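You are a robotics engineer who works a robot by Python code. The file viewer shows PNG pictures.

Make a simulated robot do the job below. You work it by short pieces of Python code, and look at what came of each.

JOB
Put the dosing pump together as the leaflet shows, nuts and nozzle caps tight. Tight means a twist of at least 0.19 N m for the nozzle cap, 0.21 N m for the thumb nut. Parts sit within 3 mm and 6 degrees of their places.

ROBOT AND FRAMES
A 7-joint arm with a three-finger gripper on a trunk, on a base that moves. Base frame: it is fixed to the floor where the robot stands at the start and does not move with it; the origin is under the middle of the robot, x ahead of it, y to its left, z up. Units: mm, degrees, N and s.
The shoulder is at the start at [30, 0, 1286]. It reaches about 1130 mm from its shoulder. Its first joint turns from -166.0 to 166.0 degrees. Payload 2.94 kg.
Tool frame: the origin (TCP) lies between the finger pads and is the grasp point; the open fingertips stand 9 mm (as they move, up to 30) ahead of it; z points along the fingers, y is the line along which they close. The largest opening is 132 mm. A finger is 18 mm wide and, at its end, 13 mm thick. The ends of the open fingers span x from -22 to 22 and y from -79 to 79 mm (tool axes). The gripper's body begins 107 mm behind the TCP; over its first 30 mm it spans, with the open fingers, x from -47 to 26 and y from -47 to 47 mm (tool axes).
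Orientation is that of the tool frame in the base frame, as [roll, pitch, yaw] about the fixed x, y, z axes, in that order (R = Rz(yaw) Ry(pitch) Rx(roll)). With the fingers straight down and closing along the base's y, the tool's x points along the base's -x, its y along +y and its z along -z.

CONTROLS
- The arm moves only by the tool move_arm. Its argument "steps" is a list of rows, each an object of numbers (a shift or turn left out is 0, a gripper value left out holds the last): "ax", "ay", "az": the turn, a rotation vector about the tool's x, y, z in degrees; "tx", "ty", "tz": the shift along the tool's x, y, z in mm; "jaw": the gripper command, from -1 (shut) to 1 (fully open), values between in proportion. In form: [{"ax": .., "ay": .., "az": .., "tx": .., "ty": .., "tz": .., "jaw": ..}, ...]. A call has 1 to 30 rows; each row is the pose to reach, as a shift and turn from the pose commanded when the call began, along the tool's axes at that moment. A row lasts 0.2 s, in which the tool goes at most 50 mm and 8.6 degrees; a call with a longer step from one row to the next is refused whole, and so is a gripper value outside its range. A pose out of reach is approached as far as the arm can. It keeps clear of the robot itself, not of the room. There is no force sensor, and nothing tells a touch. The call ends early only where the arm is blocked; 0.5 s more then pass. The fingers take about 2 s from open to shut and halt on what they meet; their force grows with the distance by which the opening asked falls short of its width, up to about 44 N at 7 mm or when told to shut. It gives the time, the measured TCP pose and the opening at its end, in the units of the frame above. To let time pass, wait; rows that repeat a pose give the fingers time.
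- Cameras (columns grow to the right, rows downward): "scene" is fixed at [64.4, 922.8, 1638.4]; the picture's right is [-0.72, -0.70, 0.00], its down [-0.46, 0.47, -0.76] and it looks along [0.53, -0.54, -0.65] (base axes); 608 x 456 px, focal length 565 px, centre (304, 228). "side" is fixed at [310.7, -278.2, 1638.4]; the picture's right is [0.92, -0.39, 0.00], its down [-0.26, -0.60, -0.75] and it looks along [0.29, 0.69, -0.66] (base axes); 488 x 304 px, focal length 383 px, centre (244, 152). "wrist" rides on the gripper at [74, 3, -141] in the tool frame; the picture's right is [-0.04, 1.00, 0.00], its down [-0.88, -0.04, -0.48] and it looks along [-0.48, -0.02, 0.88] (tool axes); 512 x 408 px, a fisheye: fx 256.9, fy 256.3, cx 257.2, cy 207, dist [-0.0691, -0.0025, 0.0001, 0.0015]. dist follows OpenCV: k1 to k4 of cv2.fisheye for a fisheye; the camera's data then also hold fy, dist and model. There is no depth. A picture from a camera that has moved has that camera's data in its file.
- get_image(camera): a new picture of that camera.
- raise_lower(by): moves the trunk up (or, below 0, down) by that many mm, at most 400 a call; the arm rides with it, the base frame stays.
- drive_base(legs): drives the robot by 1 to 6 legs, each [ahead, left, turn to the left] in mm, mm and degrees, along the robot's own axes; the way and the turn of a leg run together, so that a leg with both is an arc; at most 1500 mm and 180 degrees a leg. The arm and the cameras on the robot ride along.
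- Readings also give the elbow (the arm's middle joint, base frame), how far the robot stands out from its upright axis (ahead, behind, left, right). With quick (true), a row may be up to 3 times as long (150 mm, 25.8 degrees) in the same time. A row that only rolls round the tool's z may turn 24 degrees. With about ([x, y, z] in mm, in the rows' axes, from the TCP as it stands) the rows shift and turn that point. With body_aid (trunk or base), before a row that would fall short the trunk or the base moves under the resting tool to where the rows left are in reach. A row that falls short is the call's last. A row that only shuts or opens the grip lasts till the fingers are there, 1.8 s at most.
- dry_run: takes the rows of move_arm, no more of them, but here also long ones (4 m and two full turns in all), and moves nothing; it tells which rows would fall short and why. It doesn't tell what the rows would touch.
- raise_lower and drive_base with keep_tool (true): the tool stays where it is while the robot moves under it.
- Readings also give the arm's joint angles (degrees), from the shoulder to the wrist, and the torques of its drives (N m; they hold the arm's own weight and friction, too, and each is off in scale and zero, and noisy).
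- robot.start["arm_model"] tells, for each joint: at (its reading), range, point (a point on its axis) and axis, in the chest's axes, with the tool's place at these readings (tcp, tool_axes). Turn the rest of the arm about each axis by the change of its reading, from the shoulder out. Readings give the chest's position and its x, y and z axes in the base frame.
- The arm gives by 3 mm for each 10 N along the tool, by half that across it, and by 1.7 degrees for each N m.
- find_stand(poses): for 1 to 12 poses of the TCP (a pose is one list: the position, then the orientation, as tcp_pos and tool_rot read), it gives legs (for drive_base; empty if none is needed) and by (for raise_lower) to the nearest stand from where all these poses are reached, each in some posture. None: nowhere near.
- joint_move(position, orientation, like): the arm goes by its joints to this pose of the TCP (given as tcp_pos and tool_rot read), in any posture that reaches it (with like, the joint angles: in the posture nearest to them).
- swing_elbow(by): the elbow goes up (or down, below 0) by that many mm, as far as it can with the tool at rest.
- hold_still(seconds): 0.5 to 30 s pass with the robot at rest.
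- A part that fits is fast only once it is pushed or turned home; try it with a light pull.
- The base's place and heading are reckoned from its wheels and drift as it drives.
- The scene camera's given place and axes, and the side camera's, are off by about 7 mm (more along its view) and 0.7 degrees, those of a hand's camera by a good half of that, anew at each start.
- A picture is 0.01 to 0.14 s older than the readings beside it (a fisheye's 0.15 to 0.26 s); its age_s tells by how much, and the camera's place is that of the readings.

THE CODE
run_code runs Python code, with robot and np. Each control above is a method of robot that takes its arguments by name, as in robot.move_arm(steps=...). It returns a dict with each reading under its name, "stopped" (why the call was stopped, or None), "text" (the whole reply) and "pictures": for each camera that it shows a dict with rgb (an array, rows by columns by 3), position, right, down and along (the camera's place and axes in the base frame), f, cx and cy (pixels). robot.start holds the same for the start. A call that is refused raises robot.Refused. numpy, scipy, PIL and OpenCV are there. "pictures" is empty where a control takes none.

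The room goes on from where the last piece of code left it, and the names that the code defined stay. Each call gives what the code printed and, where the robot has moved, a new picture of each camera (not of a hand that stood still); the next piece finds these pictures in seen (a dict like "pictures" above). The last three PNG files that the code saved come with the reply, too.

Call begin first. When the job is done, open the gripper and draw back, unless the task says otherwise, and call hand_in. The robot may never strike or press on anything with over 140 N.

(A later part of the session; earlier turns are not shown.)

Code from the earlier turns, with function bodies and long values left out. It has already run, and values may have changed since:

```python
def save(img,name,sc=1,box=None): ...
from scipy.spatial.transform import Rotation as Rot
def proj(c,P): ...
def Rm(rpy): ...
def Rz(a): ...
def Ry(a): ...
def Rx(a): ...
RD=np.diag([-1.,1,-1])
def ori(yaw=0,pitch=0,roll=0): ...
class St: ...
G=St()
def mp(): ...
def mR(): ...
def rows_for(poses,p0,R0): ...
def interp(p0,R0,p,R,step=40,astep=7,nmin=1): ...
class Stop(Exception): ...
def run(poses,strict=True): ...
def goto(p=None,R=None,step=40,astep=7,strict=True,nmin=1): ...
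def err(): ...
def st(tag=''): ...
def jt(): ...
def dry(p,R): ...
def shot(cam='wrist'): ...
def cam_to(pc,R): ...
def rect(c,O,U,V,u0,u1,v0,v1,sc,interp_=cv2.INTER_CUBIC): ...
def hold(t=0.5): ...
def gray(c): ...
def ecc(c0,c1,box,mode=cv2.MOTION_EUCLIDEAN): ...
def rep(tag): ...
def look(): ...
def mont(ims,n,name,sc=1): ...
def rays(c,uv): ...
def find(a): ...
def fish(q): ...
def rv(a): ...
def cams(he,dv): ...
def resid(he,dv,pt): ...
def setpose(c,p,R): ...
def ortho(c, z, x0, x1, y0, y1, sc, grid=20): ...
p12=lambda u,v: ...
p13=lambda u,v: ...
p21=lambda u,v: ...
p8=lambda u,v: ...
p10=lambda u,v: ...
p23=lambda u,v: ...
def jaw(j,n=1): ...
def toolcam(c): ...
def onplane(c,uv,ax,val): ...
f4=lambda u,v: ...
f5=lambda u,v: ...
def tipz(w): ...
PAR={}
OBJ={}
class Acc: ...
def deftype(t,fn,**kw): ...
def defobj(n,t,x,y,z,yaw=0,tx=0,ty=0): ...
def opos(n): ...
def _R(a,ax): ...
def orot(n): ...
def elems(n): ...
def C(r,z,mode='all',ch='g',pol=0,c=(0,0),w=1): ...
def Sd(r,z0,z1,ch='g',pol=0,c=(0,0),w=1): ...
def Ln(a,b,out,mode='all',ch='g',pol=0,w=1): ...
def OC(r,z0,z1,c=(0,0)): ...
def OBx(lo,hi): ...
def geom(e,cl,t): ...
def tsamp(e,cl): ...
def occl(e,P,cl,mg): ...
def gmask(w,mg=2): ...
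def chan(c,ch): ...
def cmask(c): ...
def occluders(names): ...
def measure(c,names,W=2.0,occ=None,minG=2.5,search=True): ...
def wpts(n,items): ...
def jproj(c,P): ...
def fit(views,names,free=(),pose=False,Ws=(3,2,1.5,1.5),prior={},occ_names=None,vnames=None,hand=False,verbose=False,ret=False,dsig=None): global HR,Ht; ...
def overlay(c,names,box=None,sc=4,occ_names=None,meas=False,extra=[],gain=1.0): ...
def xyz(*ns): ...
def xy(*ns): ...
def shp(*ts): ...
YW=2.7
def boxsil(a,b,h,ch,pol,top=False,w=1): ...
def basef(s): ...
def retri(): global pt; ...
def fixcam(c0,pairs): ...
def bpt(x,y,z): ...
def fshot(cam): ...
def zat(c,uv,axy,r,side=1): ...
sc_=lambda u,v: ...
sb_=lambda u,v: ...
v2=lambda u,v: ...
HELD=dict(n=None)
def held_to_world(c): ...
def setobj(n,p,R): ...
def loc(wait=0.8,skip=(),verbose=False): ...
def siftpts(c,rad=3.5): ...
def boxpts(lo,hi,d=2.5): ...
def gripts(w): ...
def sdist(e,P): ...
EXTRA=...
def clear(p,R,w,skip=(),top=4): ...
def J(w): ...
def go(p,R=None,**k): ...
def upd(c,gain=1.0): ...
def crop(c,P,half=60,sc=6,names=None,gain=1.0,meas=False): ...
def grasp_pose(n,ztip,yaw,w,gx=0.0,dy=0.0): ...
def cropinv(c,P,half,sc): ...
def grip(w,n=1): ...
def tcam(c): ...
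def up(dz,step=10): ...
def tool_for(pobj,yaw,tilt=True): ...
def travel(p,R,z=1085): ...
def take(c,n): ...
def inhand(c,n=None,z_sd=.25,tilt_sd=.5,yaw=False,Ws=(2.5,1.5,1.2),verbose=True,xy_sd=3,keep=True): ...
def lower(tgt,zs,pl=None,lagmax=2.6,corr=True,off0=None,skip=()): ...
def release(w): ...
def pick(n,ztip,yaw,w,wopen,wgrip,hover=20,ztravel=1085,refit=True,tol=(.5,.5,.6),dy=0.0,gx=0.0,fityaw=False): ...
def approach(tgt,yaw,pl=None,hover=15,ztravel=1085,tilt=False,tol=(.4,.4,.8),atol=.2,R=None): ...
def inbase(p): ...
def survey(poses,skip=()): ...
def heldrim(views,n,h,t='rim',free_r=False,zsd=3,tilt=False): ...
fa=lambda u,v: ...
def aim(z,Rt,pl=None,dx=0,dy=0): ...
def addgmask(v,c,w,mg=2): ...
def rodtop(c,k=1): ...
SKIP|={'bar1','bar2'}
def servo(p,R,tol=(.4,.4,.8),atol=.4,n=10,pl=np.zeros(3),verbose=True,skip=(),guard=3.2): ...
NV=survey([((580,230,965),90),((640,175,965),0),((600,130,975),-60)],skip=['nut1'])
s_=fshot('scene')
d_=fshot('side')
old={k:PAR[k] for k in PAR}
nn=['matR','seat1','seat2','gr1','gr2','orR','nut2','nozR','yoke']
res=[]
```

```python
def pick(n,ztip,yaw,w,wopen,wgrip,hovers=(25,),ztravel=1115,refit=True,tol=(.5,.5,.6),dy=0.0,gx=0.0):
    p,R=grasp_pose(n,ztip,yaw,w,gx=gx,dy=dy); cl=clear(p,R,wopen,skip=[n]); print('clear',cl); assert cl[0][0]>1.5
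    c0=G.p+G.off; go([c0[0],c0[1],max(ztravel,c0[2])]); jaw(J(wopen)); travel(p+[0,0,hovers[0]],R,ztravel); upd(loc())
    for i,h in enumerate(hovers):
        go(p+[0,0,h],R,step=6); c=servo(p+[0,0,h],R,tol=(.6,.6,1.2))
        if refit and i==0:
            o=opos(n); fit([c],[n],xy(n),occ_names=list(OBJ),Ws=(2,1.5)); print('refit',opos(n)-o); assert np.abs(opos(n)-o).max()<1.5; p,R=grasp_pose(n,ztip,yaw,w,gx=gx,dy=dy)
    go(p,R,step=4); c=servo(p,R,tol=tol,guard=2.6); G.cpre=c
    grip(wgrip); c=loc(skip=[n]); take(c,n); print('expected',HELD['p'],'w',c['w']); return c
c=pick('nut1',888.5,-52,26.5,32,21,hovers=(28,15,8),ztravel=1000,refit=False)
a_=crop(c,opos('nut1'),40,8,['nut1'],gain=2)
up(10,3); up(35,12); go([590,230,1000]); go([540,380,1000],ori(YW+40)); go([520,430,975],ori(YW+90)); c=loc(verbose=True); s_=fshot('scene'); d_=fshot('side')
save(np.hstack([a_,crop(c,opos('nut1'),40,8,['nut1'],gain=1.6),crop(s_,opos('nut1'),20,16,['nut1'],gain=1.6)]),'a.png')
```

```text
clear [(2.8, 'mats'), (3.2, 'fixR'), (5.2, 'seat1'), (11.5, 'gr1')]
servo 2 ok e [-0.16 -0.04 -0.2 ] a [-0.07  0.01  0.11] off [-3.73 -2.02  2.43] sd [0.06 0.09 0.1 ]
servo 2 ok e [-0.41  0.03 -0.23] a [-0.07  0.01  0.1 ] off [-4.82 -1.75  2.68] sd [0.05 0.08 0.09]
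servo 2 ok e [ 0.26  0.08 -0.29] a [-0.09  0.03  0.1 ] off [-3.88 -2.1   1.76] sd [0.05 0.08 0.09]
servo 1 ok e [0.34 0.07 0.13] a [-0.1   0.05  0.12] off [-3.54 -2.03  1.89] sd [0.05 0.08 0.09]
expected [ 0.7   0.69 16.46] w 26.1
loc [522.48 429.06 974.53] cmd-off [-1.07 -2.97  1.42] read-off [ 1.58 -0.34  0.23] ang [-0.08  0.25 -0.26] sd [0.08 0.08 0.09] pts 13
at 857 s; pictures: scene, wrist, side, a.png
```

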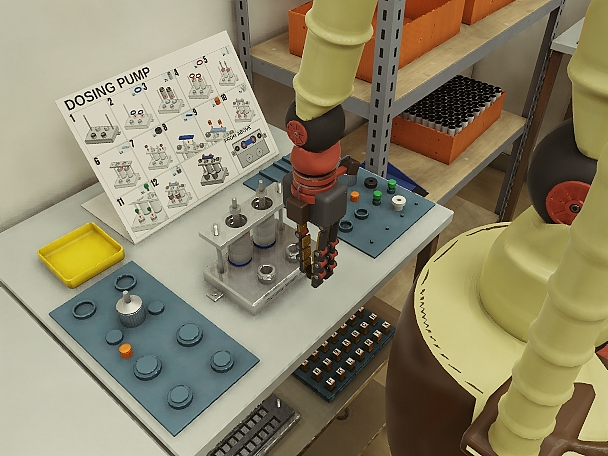

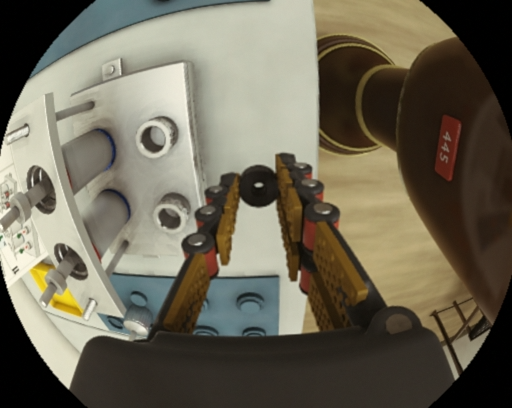

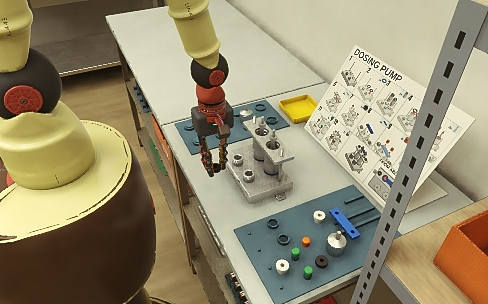

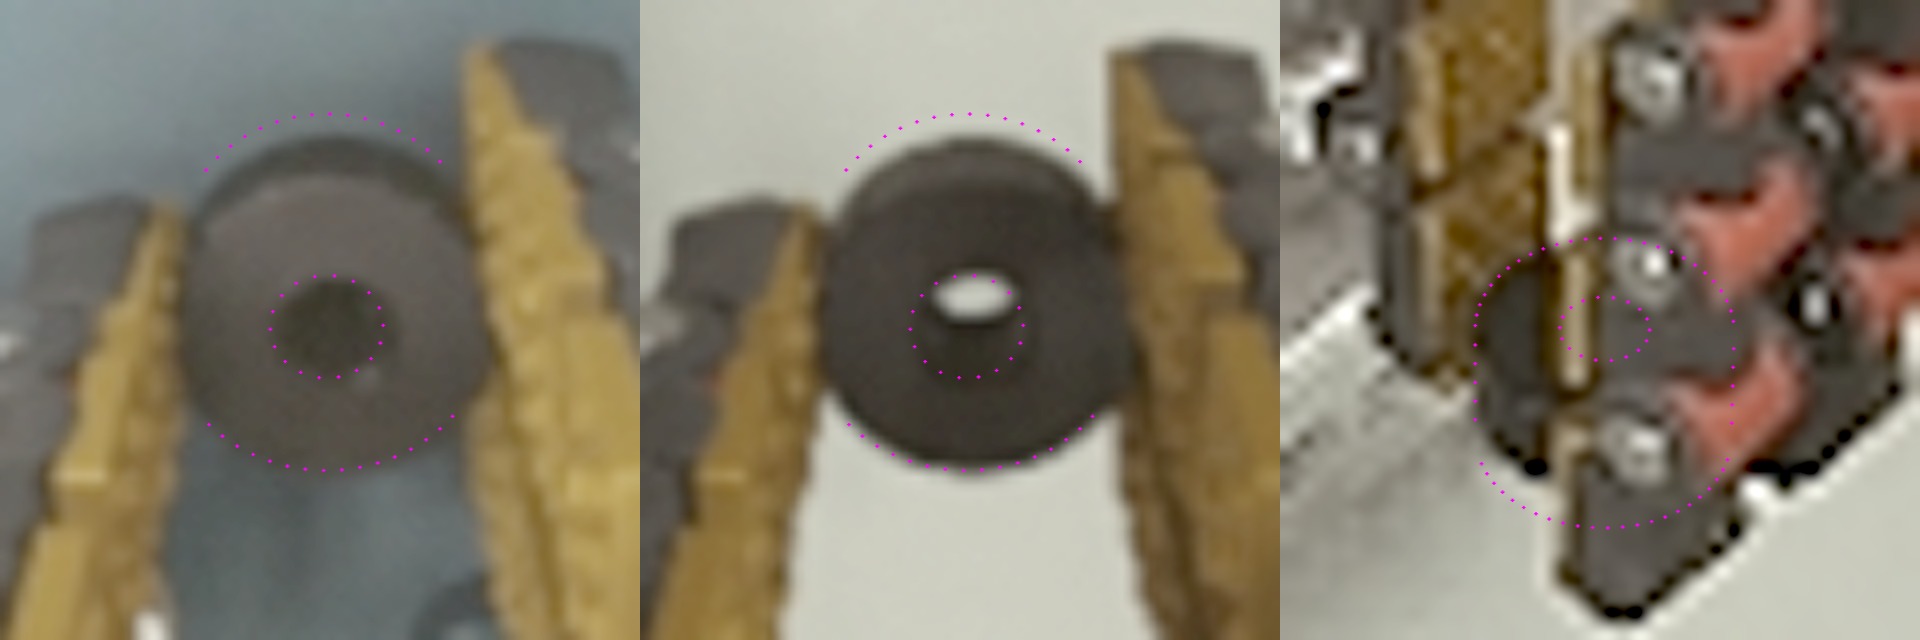

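```python
deftype('nutH',lambda s:[C(s.r,0,'far','g',-1),C(s.r,-s.hh,'near','g',-1),C(s.ri,0,'near2','g',1,w=2),C(s.ri,-s.hd,'far2','g',1,w=2)],r=13.9,ri=4.6,hh=10,hd=11)
def fitheld(c,t,free=(),zsd=.05,show=True):
    d=tcam(c); d['mask']=gmask(c['w'],0); n='_h'; setobj(n,RD@HELD['p'],np.eye(3)); OBJ[n]=t
    sd,stt=fit([d],[n],xyz(n)+list(free),prior={n+':z':(PAR[n+':z'],zsd)},Ws=(2.5,1.5,1.2),verbose=2 if show else 0); p=RD.T@opos(n)
    u,w_=np.round(proj(d,opos(n))).astype(int); G.ov=overlay(d,[n],(u-35,w_-35,u+35,w_+35),9,gain=1.5); del OBJ[n]; print('held',p); return p
pn=fitheld(c,'nutH',['nutH.hh','nutH.hd']); save(G.ov,'a.png'); HELD['p']=pn; HELD['R']=RD.T.copy()
def tau7(n=4):
    out=[]
    for i in range(n): hold(.5); out.append(G.last['joint torques'][6])
    return np.array(out)
go([520,430,1040])
for a in (-10,-10,-3,-1,3,10,11):
    goto(G.p,Rz(a)@G.R); t0=G.last['joint torques'][6]; print(a,t0,tau7(6),G.last['joint angles'][6])
```

```text
_h      x=-0.49(0.07) y=1.36(0.08) z=-16.46(0.05) n 50 mad 0.08 [0:18 -0.01 0.10] [1:19 +0.04 0.07] [2:6 -0.03 0.08] [3:7 +0.04 0.11]
nutH.hh=9.68(0.35) nutH.hd=13.54(0.25)
held [ 0.49  1.36 16.46]
-10 -0.3 [-0.27 -0.26 -0.31 -0.28 -0.26 -0.29] -76.2
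-10 -0.19 [-0.3  -0.27 -0.27 -0.28 -0.29 -0.28] -67.8
-3 -0.25 [-0.29 -0.27 -0.24 -0.3  -0.22 -0.29] -63.4
-1 -0.31 [-0.25 -0.26 -0.26 -0.22 -0.35 -0.24] -62.1
3 -0.21 [-0.33 -0.32 -0.28 -0.3  -0.31 -0.3 ] -65.7
10 -0.3 [-0.24 -0.26 -0.32 -0.27 -0.27 -0.3 ] -75.4
11 -0.26 [-0.19 -0.22 -0.31 -0.31 -0.28 -0.27] -87.2
at 885 s; pictures: scene, wrist, side, a.png
```

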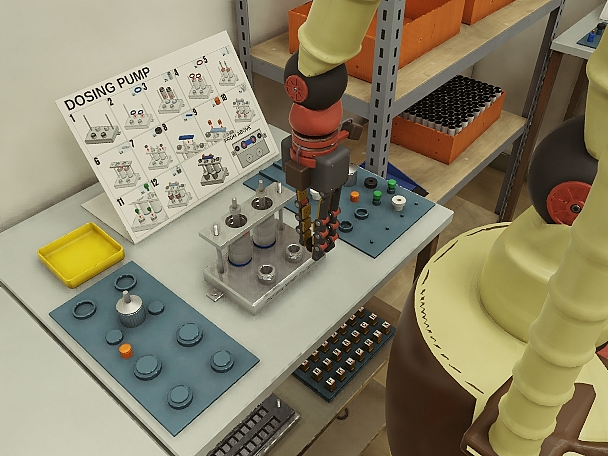

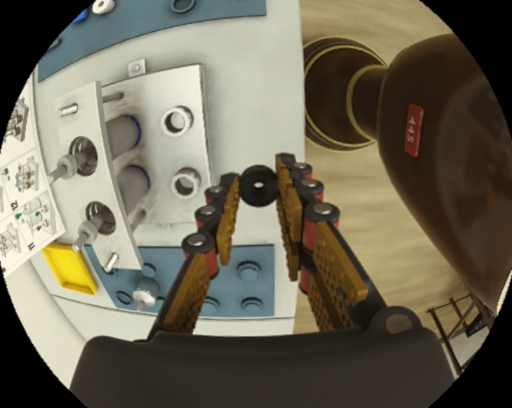

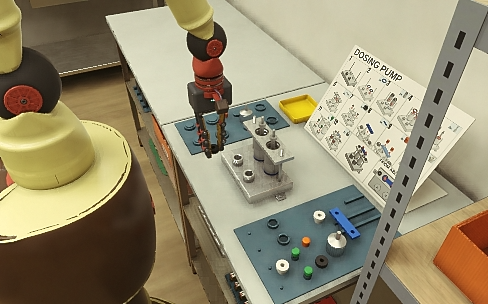

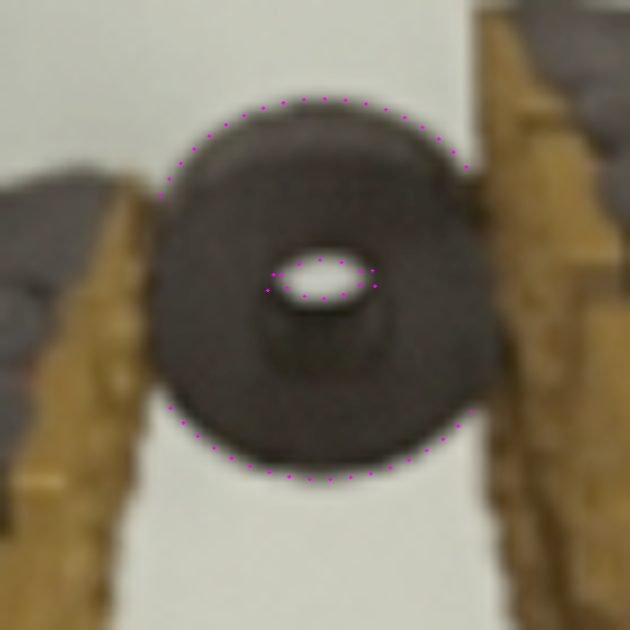

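```python
T0=-0.275; pl=HELD['p'].copy(); rod=bpt(0,77.95,0); R1=ori(YW+120)
def at(t,z): return np.array([t[0],t[1],z])
go([520,430,1115]); p=at(rod,1085)-R1@pl; go([p[0],p[1],1115],R1); upd(loc()); go(p,R1); c=servo(at(rod,1085),R1,pl=pl,tol=(1,1,2)); print('rod top seen',inbase(rodtop(c)),PAR['dot.r'])
a_=crop(c,at(rod,1030),45,7,['base','plate'])
print(clear(at(rod,1016.5)-R1@pl,R1,26.1))
go(at(rod,1043)-R1@pl,R1,step=8); c=servo(at(rod,1043),R1,pl=pl,tol=(.3,.3,.8))
ok=lower(rod,[1040,1037.5,1035,1032,1029,1026,1023,1021,1019,1017,1015],pl=pl,lagmax=1.9); jt()
s_=fshot('scene'); save(np.hstack([a_,crop(G.c,at(rod,1030),45,7,[],gain=1.5),crop(s_,at(rod,1020),21,15,[],gain=1.4)]),'a.png')
```

```text
servo 3 ok e [ 0.27 -0.74 -0.51] a [-0.29 -0.03  0.17] off [-1.83 -1.1   0.53] sd [0.1  0.09 0.1 ]
rod top seen [  0.65  77.75 112.  ] 3.49852790127836
[(1.9, 'plate'), (7.0, 'bar2'), (8.8, 'pis1'), (9.4, 'base')]
servo 7 ok e [-0.3   0.21  0.22] a [-0.02 -0.27  0.17] off [-2.35 -0.78  1.32] sd [0.07 0.08 0.09]
z 1040.0 -> 1040.22 lag 0.22 exy [-0.88 -0.47] offxy [-3.15 -1.31] ang [-0.44 -0.11  0.21] tau [-31.07, -21.05, -10.54] w 26.1
z 1037.5 -> 1038.29 lag 0.79 exy [0.07 0.34] offxy [-2.81 -0.83] ang [-0.45 -0.09  0.21] tau [-31.54, -20.79, -10.06] w 26.1
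z 1035.0 -> 1035.78 lag 0.78 exy [0.15 0.29] offxy [-2.72 -0.63] ang [-0.47 -0.07  0.21] tau [-31.7, -21.01, -10.36] w 26.1
z 1032.0 -> 1032.91 lag 0.91 exy [ 0.43 -0.11] offxy [-2.28 -0.84] ang [-0.43  0.13  0.19] tau [-32.24, -21.55, -11.7] w 26.1
z 1029.0 -> 1029.52 lag 0.52 exy [ 0.38 -0.1 ] offxy [-2.06 -0.81] ang [-0.5   0.01  0.21] tau [-31.72, -22.14, -11.6] w 26.1
z 1026.0 -> 1026.01 lag 0.02 exy [ 0.29 -0.69] offxy [-1.86 -1.45] ang [-0.32  0.09  0.21] tau [-32.02, -22.1, -12.04] w 26.1
z 1023.0 -> 1023.20 lag 0.20 exy [ 0.22 -0.64] offxy [-1.78 -1.86] ang [-0.39 -0.11  0.21] tau [-32.23, -20.74, -9.9] w 26.1
z 1021.0 -> 1021.30 lag 0.30 exy [-0.22 -0.2 ] offxy [-2.04 -1.83] ang [-0.53  0.    0.2 ] tau [-31.16, -20.24, -9.68] w 26.1
z 1019.0 -> 1021.30 lag 2.30 exy [-0.23 -0.19] offxy [-2.19 -1.97] ang [-0.49  0.04  0.23] tau [-28.72, -19.29, -9.64] w 26.1
contact
q [-13.3, 13.6, 37.0, 96.8, 0.1, 32.2, -109.5] tau [2.51, -28.72, -19.29, -9.64, -0.42, -0.28, -0.19] trunk [-371.0, 169.0]
at 918 s; pictures: scene, wrist, side, a.png
```

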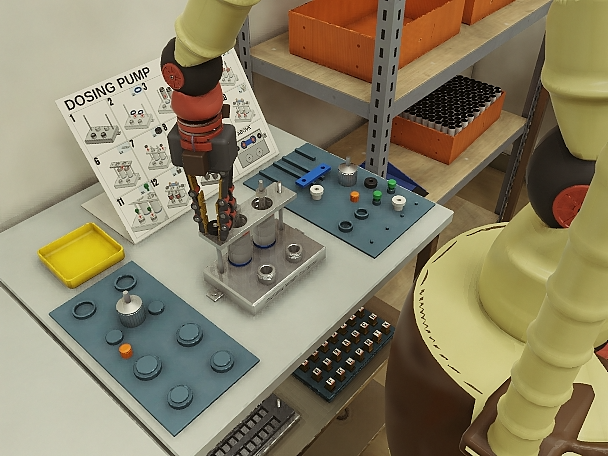

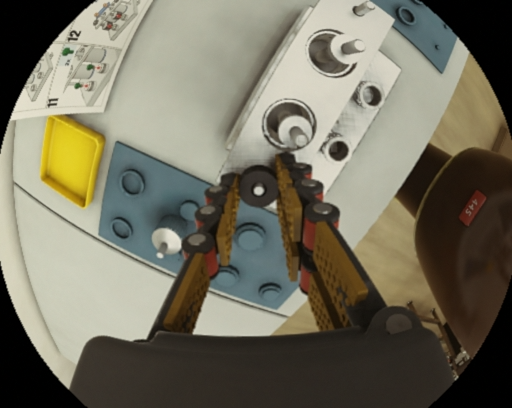

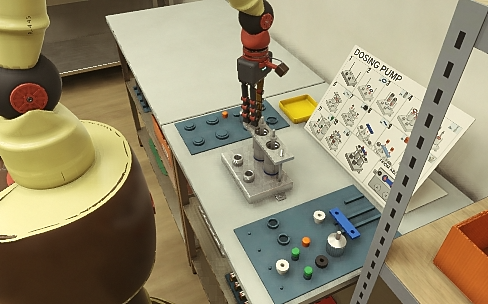

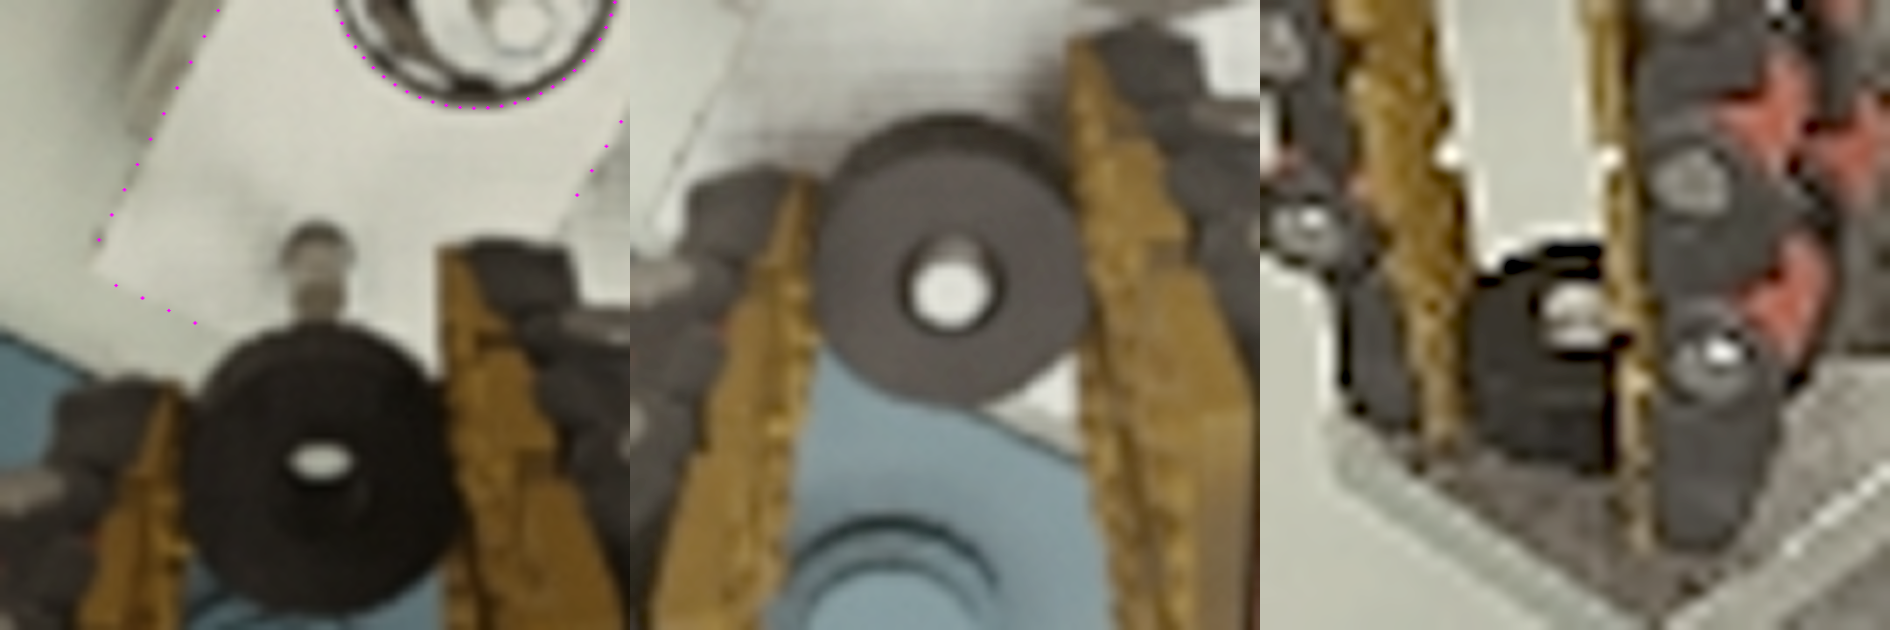

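```python
def yawof(R): return np.degrees(np.arctan2(-R[1,0],-R[0,0]))-YW
def tq(n=3): return float(np.mean(np.r_[G.last['joint torques'][6],tau7(n)])-T0)
def turn(axis,da,n,pl,pre=1.3,tmax=.3,skip=(),follow=True):
    for i in range(n):
        c=G.c; R1=Rz(da)@G.R; q=c['P']+c['R']@pl; Rt=Rz(da)@rv(G.afree)@G.R
        p=np.array([axis[0],axis[1],(q[2] if follow else axis[2])-pre])-Rt@pl-G.free
        goto(p,R1,astep=4); c=loc(skip=skip); t=tq(2); q=c['P']+c['R']@pl
        print('yaw %.1f z %.2f'%(yawof(c['R']),q[2]),'exy',q[:2]-axis[:2],'dev',c['P']-G.p-G.free,'ang',Rot.from_matrix(c['R']@G.R.T).as_rotvec(degrees=True),'T %.2f'%t,'tau',c['tau'][:6],'w',c['w'])
        if abs(t)>tmax: return True
    return False
G.free=np.array([-2.4,-1.0,1.5]); G.afree=np.array([-.44,-.1,.2]); axis=at(rod,0)+[-.1,-.2,0]
NI=[G.c]
turn(axis,-15,6,pl); NI.append(G.c)
save(np.hstack([crop(v,at(rod,1020),40,8,[],gain=1.6) for v in NI]),'a.png')
```

```text
yaw 104.9 z 1021.43 exy [-0.01  0.06] dev [0.04 0.   1.43] ang [-0.28  0.16 -0.09] T -0.00 tau [0.83, -29.66, -18.77, -9.36, 0.15, -0.18] w 26.1
yaw 90.2 z 1021.40 exy [-0.02  0.07] dev [-0.    0.02  1.27] ang [-0.28  0.07  0.19] T -0.00 tau [1.96, -29.98, -18.8, -8.17, 0.0, 0.3] w 26.1
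yaw 74.9 z 1021.47 exy [0.02 0.07] dev [ 0.06 -0.01  1.37] ang [-0.19  0.15 -0.05] T 0.03 tau [3.52, -29.77, -19.4, -8.87, -0.59, 0.3] w 26.1
yaw 60.1 z 1021.33 exy [0.05 0.24] dev [0.07 0.16 1.16] ang [-0.18  0.06  0.13] T -0.03 tau [2.16, -30.37, -19.65, -8.44, -0.19, 0.59] w 26.1
yaw 45.1 z 1021.24 exy [0.1  0.21] dev [0.13 0.1  1.2 ] ang [-0.06  0.15  0.12] T -0.04 tau [3.83, -29.72, -19.24, -8.72, -0.39, 0.25] w 26.1
yaw 30.1 z 1021.17 exy [0.24 0.23] dev [0.28 0.07 1.22] ang [0.11 0.15 0.14] T -0.02 tau [4.57, -30.14, -18.29, -7.47, -0.67, 0.46] w 26.1
at 935 s; pictures: scene, wrist, side, a.png
```

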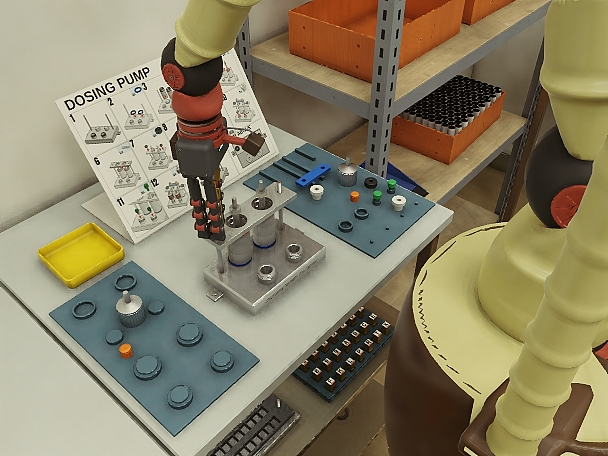

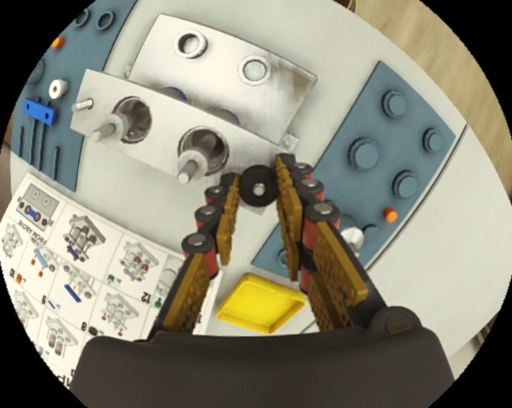

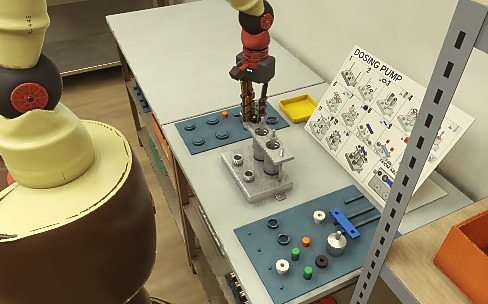

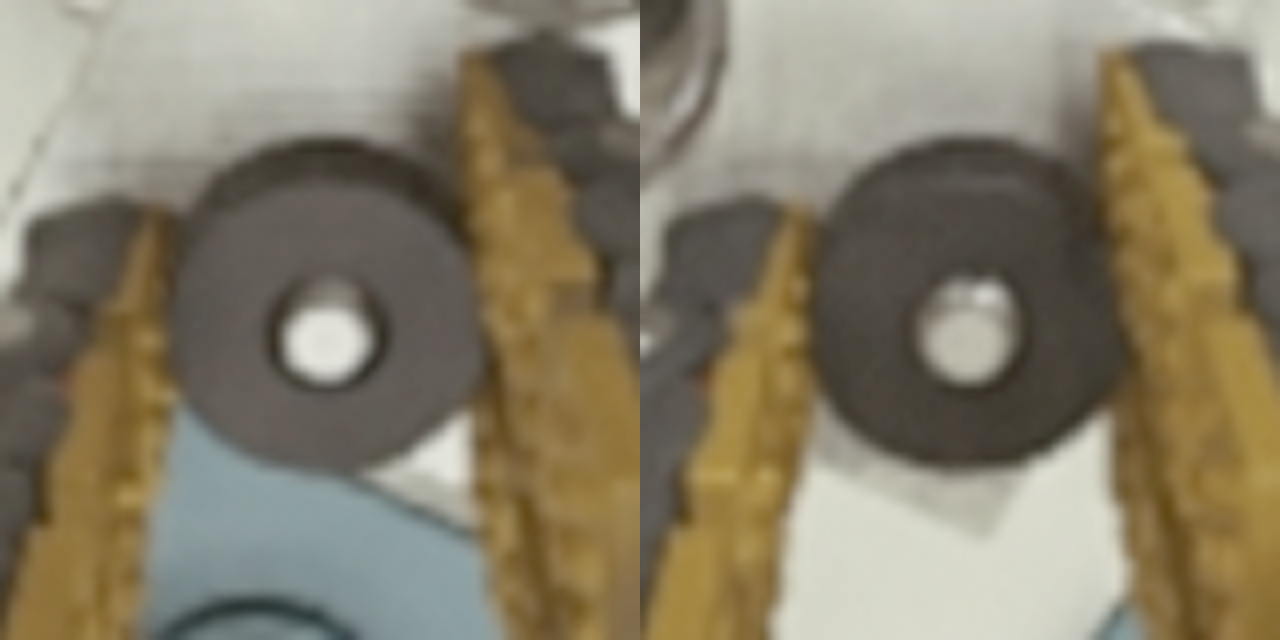

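```python
z0=(G.c['P']+G.c['R']@pl)[2]; up(4.3); c=loc(); print('pull: dz',(c['P']+c['R']@pl)[2]-z0,c['tau']); up(-3.0); c=loc(); print('back',(c['P']+c['R']@pl)[2]-z0)
def regrip(axis,z,yaw,pl,wopen,wgrip,skip=()):
    jaw(J(wopen)); R1=ori(YW+yaw); c=loc(skip=skip); upd(c); y0=yawof(c['R']); n=int(np.ceil(abs(yaw-y0)/7.5)); poses=[]
    for i in range(1,n+1):
        Ri=ori(YW+y0+(yaw-y0)*i/n); poses.append((at(axis,z)-Ri@pl-G.off,rv(-G.aoff)@Ri))
    run(poses); c=servo(at(axis,z),R1,pl=pl,tol=(.5,.5,.6),skip=skip,verbose=False)
    G.free=G.off.copy(); G.afree=G.aoff.copy(); grip(wgrip); c=loc(skip=skip); q=c['P']+c['R']@pl
    print('regrip',G.ok,'free',G.free,'z %.2f'%q[2],'exy',q[:2]-axis[:2],'w',c['w']); return c
held_to_world(c); HELD['n']=None; SKIP|={'nut1'}; axis=at(rod,0)
c=regrip(axis,1021.2,120,pl,33,22.5)
print(fitheld(c,'nutH',zsd=.05,show=False))
turn(axis,-15,6,pl,pre=1.0); NI.append(G.c)
save(np.hstack([crop(v,at(rod,1020),40,8,[],gain=1.6) for v in (NI[0],c,G.c)]),'a.png')
```

```text
pull: dz 0.053308834019389906 [3.06, -34.17, -20.89, -7.27, -0.3, 1.34, -0.28]
back -0.0073880308705156494
regrip True free [-2.29 -0.31  2.04] z 1021.95 exy [0.06 0.03] w 26.3
held [ 0.82  1.47 16.46]
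[ 0.82  1.47 16.46]
yaw 104.7 z 1022.23 exy [ 0.17 -0.08] dev [ 0.23 -0.12  1.27] ang [-0.08  0.24 -0.18] T -0.00 tau [3.73, -29.22, -18.13, -8.62, -0.4, -0.12] w 26.3
yaw 89.9 z 1022.29 exy [ 0.19 -0.12] dev [ 0.23 -0.15  1.06] ang [-0.1   0.14  0.1 ] T 0.08 tau [3.42, -28.74, -18.83, -8.97, -0.66, -0.04] w 26.3
yaw 75.0 z 1022.20 exy [ 0.17 -0.33] dev [ 0.19 -0.46  0.91] ang [0.25 0.1  0.17] T 0.02 tau [3.85, -27.92, -18.09, -8.01, -0.59, 0.39] w 26.3
yaw 60.0 z 1022.04 exy [ 0.19 -0.36] dev [ 0.29 -0.46  0.83] ang [0.15 0.37 0.13] T 0.02 tau [4.13, -30.38, -20.19, -9.33, -0.94, -0.17] w 26.3
yaw 44.8 z 1021.93 exy [ 0.1  -0.37] dev [ 0.16 -0.51  0.89] ang [ 0.28  0.23 -0.05] T 0.01 tau [5.29, -28.75, -18.36, -8.09, -1.16, -0.12] w 26.3
yaw 29.5 z 1021.85 exy [ 0.04 -0.36] dev [ 0.06 -0.49  0.91] ang [ 0.22  0.12 -0.3 ] T 0.03 tau [5.63, -29.92, -19.5, -8.7, -1.24, 0.13] w 26.3
at 964 s; pictures: scene, wrist, side, a.png
```

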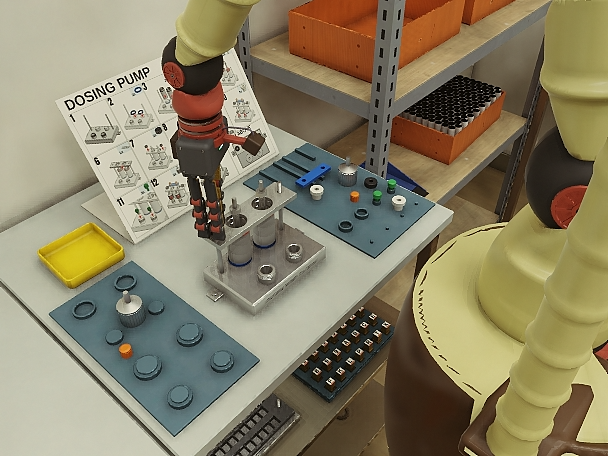

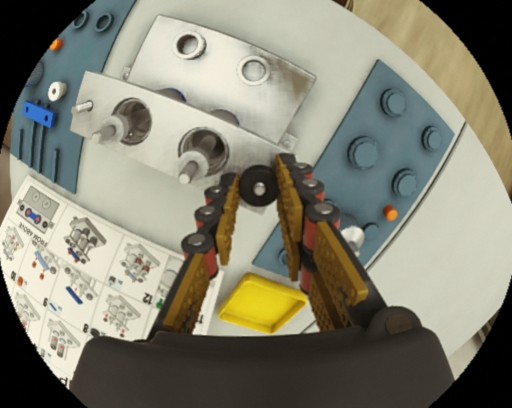

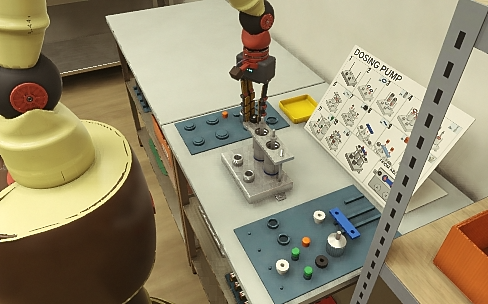

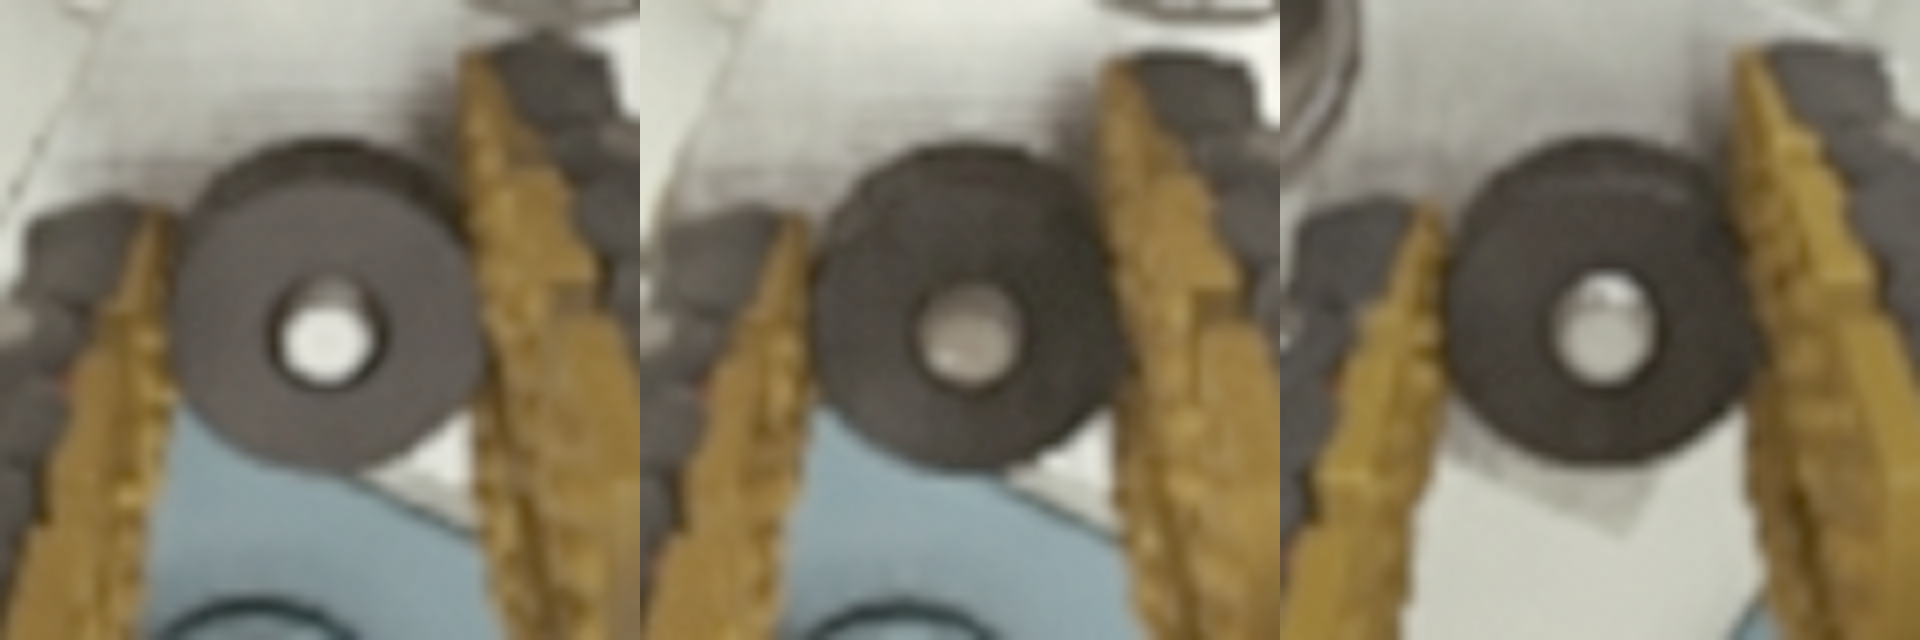

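```python
FREE_AT={}
def regrip(axis,z,yaw,pl,wopen,wgrip,skip=()):
    jaw(J(wopen)); R1=ori(YW+yaw); c=loc(skip=skip); upd(c); y0=yawof(c['R']); n=int(np.ceil(abs(yaw-y0)/7.5)); poses=[]; FREE_AT['end']=(y0,G.off.copy())
    for i in range(1,n+1):
        Ri=ori(YW+y0+(yaw-y0)*i/n); poses.append((at(axis,z)-Ri@pl-G.off,rv(-G.aoff)@Ri))
    run(poses); c=servo(at(axis,z),R1,pl=pl,tol=(.5,.5,.7),skip=skip,verbose=False); G.copen=c
    G.free=G.off.copy(); G.afree=G.aoff.copy(); FREE_AT['start']=(yaw,G.off.copy()); grip(wgrip); c=loc(skip=skip); q=c['P']+c['R']@pl
    print('regrip',G.ok,'free',G.free,'end',FREE_AT['end'][1],'z %.2f'%q[2],'exy',q[:2]-axis[:2],'w',c['w']); return c
def turn(axis,da,n,pl,pre=.6,tmax=.12,skip=(),nt=2):
    for i in range(n):
        c=G.c; R1=Rz(da)@G.R; q=c['P']+c['R']@pl; Rt=Rz(da)@rv(G.afree)@G.R
        # ease side load, judged from the first joint's torque
        G.free[1]-=np.clip((c['tau'][0]-1.2)*G.ky,-.5,.5)
        p=np.array([axis[0],axis[1],q[2]-pre])-Rt@pl-G.free
        goto(p,R1,astep=4); c=loc(skip=skip); t=tq(nt); q=c['P']+c['R']@pl
        print('  yaw %.1f z %.2f'%(yawof(c['R']),q[2]),'exy',q[:2]-axis[:2],'dev',c['P']-G.p-G.free,'az %.2f'%Rot.from_matrix(c['R']@G.R.T).as_rotvec(degrees=True)[2],'T %.2f'%t,'tau',c['tau'][:4],'w',c['w'])
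        if abs(t)>tmax: return True
    return False
G.ky=0.0; NI=[]
for k in range(3):
    c=regrip(axis,1021.0-.3*k,120,pl,33,22.5); NI.append(G.copen)
    if turn(axis,-15,6,pl): break
save(np.hstack([crop(v,at(rod,1020),30,10,[],gain=1.6) for v in NI]),'a.png')
```

```text
regrip True free [-1.89 -2.33  1.69] end [-1.8  -2.31  2.34] z 1019.31 exy [-0.    0.32] w 26.6
  yaw 105.0 z 1019.51 exy [0.15 0.22] dev [0.26 0.21 0.79] az 0.16 T 0.02 tau [1.44, -31.57, -21.74, -12.19] w 26.6
  yaw 90.0 z 1019.31 exy [0.18 0.07] dev [0.26 0.08 0.39] az 0.16 T 0.08 tau [0.2, -32.02, -21.59, -11.51] w 26.6
  yaw 74.9 z 1019.22 exy [0.18 0.05] dev [0.31 0.04 0.5 ] az 0.11 T -0.02 tau [1.97, -30.59, -19.31, -8.33] w 26.6
  yaw 59.8 z 1019.08 exy [0.28 0.04] dev [0.33 0.02 0.45] az -0.03 T 0.06 tau [1.57, -29.9, -18.8, -8.23] w 26.6
  yaw 45.0 z 1018.93 exy [ 0.27 -0.02] dev [ 0.3  -0.02  0.45] az 0.19 T -0.04 tau [1.12, -29.9, -18.46, -8.22] w 26.6
  yaw 29.9 z 1018.88 exy [ 0.38 -0.12] dev [ 0.39 -0.11  0.54] az 0.02 T -0.02 tau [1.33, -32.02, -19.87, -8.71] w 26.6
regrip True free [-1.79 -1.54  2.39] end [-1.93 -2.76  2.52] z 1020.55 exy [ 0.24 -0.25] w 26.5
  yaw 105.2 z 1020.75 exy [ 0.34 -0.27] dev [ 0.37 -0.28  0.8 ] az 0.23 T 0.03 tau [2.99, -31.66, -21.42, -10.86] w 26.5
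  yaw 90.2 z 1020.74 exy [ 0.32 -0.41] dev [ 0.4  -0.44  0.58] az 0.19 T 0.03 tau [1.99, -31.21, -21.8, -11.59] w 26.5
  yaw 75.1 z 1020.77 exy [ 0.22 -0.56] dev [ 0.27 -0.59  0.63] az 0.11 T 0.03 tau [3.12, -31.28, -20.85, -10.71] w 26.5
  yaw 60.1 z 1020.59 exy [-0.04 -0.4 ] dev [-0.07 -0.43  0.42] az 0.16 T -0.01 tau [0.46, -29.92, -20.81, -10.45] w 26.5
  yaw 45.1 z 1020.52 exy [-0.05 -0.41] dev [-0.07 -0.49  0.53] az 0.16 T -0.02 tau [1.8, -30.51, -19.12, -8.36] w 26.5
  yaw 30.1 z 1020.46 exy [-0.09 -0.49] dev [-0.16 -0.58  0.53] az 0.15 T 0.04 tau [2.35, -29.36, -19.18, -8.68] w 26.5
regrip True free [-1.92 -1.78  2.21] end [-2.15 -2.03  2.67] z 1020.15 exy [ 0.02 -0.01] w 26.5
  yaw 105.1 z 1020.32 exy [0.31 0.01] dev [0.44 0.03 0.75] az 0.21 T -0.00 tau [1.76, -31.56, -21.25, -11.13] w 26.5
  yaw 90.0 z 1020.23 exy [ 0.35 -0.05] dev [0.47 0.03 0.5 ] az 0.16 T 0.04 tau [1.0, -31.33, -21.06, -10.63] w 26.5
  yaw 75.0 z 1020.25 exy [ 0.27 -0.1 ] dev [0.34 0.01 0.62] az 0.17 T -0.03 tau [0.61, -31.02, -20.74, -10.66] w 26.5
  yaw 60.0 z 1020.08 exy [ 0.29 -0.15] dev [ 0.37 -0.07  0.42] az 0.14 T 0.05 tau [0.49, -31.36, -21.02, -10.78] w 26.5
  yaw 44.7 z 1020.00 exy [ 0.27 -0.14] dev [ 0.35 -0.11  0.51] az -0.10 T 0.02 tau [3.68, -32.15, -21.76, -10.53] w 26.5
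  yaw 30.0 z 1019.87 exy [ 0.26 -0.26] dev [ 0.38 -0.26  0.47] az 0.12 T 0.05 tau [3.13, -31.16, -21.13, -9.91] w 26.5
at 1041 s; pictures: scene, wrist, side, a.png
```

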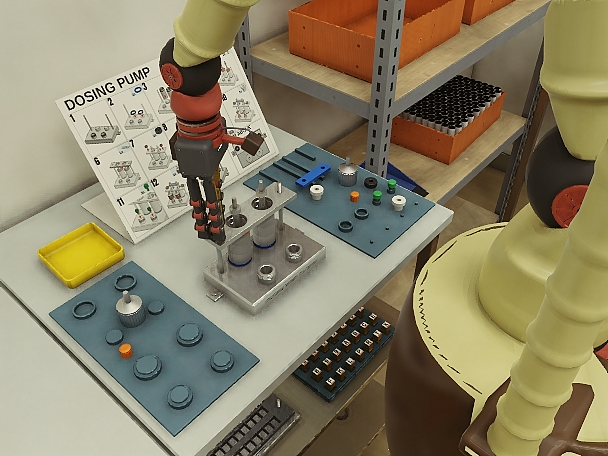

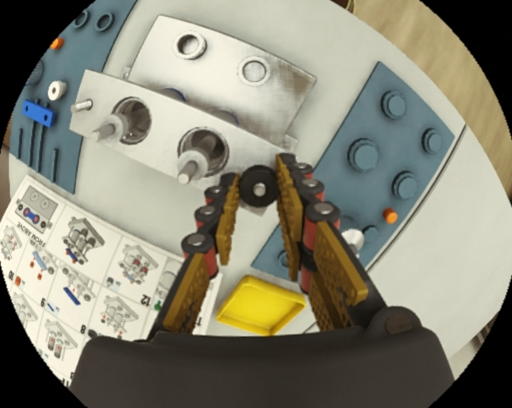

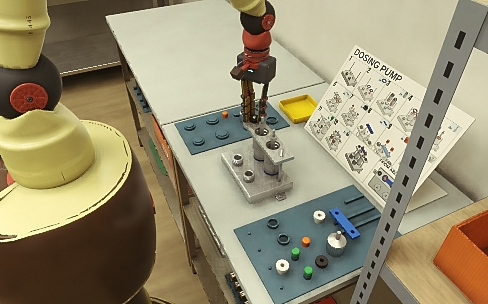

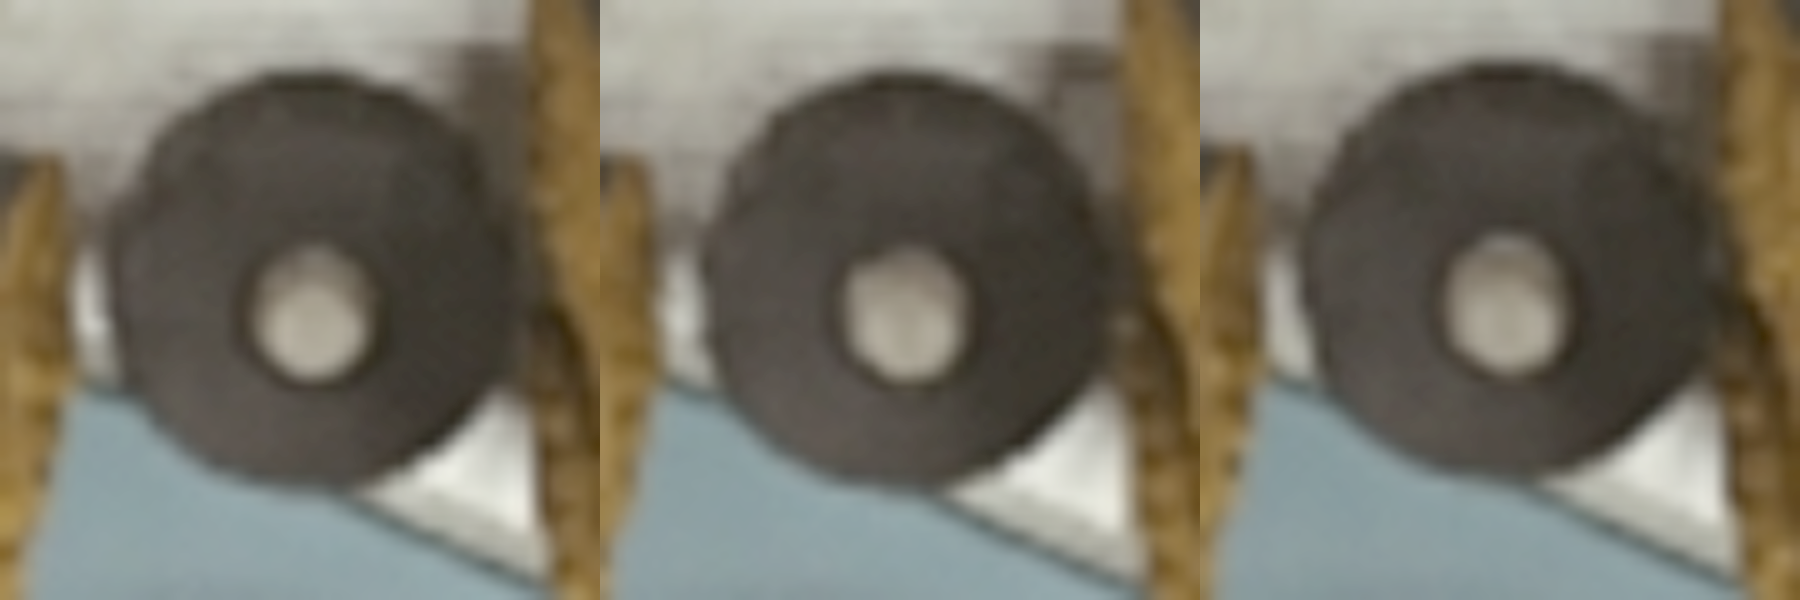

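```python
import io, contextlib
def nutz(c,axis,z):
    "nut height from the rod's protrusion and outline, wrist view"
    defobj('_n','nutO',axis[0],axis[1],z); c2=dict(c); c2['mask']=gmask(c['w'],0)
    fit([c2],['_n'],['_n:z'],Ws=(2.5,1.5),occ_names=[]); z=PAR['_n:z']; del OBJ['_n']; return z
deftype('nutO',lambda s:[C(13.9,0,'far','g',-1),C(13.9,-9.7,'near','g',-1)])
def strokes(axis,z,y0,n,N,pl,wopen,wgrip,dz=.33,tmax=.13,da=-15):
    for k in range(N):
        buf=io.StringIO()
        with contextlib.redirect_stdout(buf):
            c=regrip(axis,z-dz*k,y0,pl,wopen,wgrip); za=(c['P']+c['R']@pl)[2]; hit=turn(axis,da,n,pl,tmax=tmax)
        L=buf.getvalue().split('\n'); print(L[0],'| sank %.2f'%(za-(G.c['P']+G.c['R']@pl)[2]),'T',[l.split(' T ')[1].split()[0] for l in L[1:] if l],'nutz %.2f'%nutz(G.copen,axis,z-dz*k) if wopen<40 else '')
        if hit: print('\n'.join(L[1:])); return True
    return False
hit=strokes(axis,1019.7,120,6,5,pl,33,22.5)
```

```text
regrip True free [-1.67 -2.69  1.91] end [-1.18 -3.08  2.  ] z 1019.99 exy [-0.94  0.86] w 26.8 | sank 0.21 T ['0.02', '0.00', '-0.02', '-0.01', '0.07', '0.06'] nutz 1019.95
regrip True free [-1.41 -1.23  1.42] end [-1.94 -2.95  1.54] z 1018.82 exy [ 0.19 -0.34] w 26.5 | sank -0.01 T ['0.08', '0.02', '0.05', '-0.00', '0.03', '-0.02'] nutz 1019.48
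regrip True free [-1.12 -1.46  1.56] end [-1.1  -2.8   1.34] z 1019.61 exy [ 0.05 -0.31] w 26.3 | sank 0.02 T ['-0.04', '0.03', '-0.06', '0.02', '0.06', '-0.00'] nutz 1019.29
regrip True free [-1.81 -2.92  1.97] end [-2.07 -3.34  1.7 ] z 1018.38 exy [-0.18  0.3 ] w 26.5 | sank 0.10 T ['-0.01', '-0.07', '0.04', '-0.01', '-0.07', '0.06'] nutz 1018.97
regrip True free [-1.68 -3.16  2.38] end [-1.86 -3.46  2.84] z 1018.91 exy [ 0.3  -0.19] w 26.1 | sank 0.14 T ['0.10', '-0.02', '0.01', '-0.00', '-0.01', '-0.04'] nutz 1018.51
at 1182 s; pictures: scene, wrist, side
```

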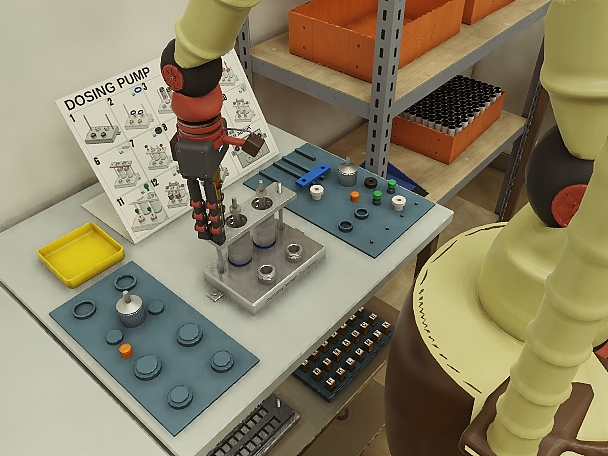

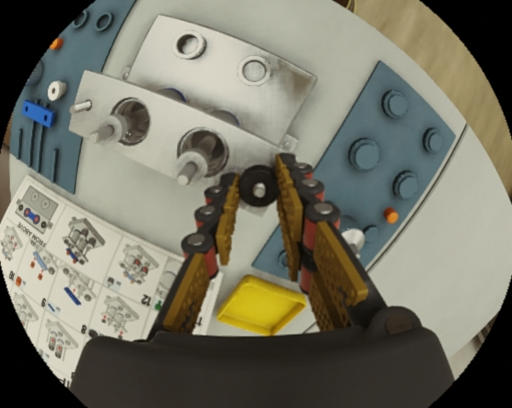

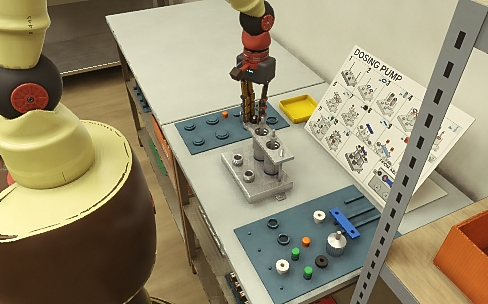

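```python
hit=strokes(axis,1018.4,120,6,7,pl,33,22.5,dz=.18)
```

```text
regrip True free [-2.   -1.44  2.14] end [-1.94 -3.79  2.26] z 1018.63 exy [0.03 0.1 ] w 26.4 | sank 0.04 T ['0.01', '-0.04', '-0.04', '0.02', '0.02', '0.07'] nutz 1018.38
regrip True free [-2.15 -2.99  2.2 ] end [-1.49 -2.92  2.91] z 1017.44 exy [-0.04  0.04] w 26.4 | sank 0.26 T ['0.06', '0.04', '0.04', '0.07', '-0.01', '0.02'] nutz 1017.93
regrip True free [-1.17 -2.85  2.4 ] end [-1.44 -4.3   2.05] z 1017.32 exy [0.   0.07] w 26.4 | sank 0.08 T ['-0.01', '-0.04', '0.05', '0.05', '0.05', '-0.02'] nutz 1017.75
regrip True free [-0.58 -2.71  2.79] end [-2.14 -4.23  3.24] z 1018.32 exy [0.16 0.09] w 26.7 | sank 0.31 T ['0.11', '-0.02', '0.07', '0.02', '0.01', '-0.01'] nutz 1017.35
regrip True free [-1.9  -3.36  1.72] end [-0.87 -3.55  2.65] z 1017.68 exy [ 0.17 -0.2 ] w 26.5 | sank 0.02 T ['0.04', '-0.02', '-0.03', '-0.05', '0.00', '0.02'] nutz 1016.90
regrip True free [-1.55 -2.51  2.21] end [-1.35 -3.89  1.41] z 1018.19 exy [-0.06  0.11] w 26.5 | sank 0.09 T ['0.02', '0.05', '-0.02', '-0.08', '0.03', '-0.03'] nutz 1016.70
regrip True free [-0.78 -2.63  1.88] end [-1.4  -3.08  2.  ] z 1018.17 exy [ 0.49 -0.51] w 26.6 | sank 0.04 T ['0.10', '-0.02', '0.10', '-0.05', '0.04', '-0.01'] nutz 1016.26
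at 1388 s; pictures: scene, wrist, side
```

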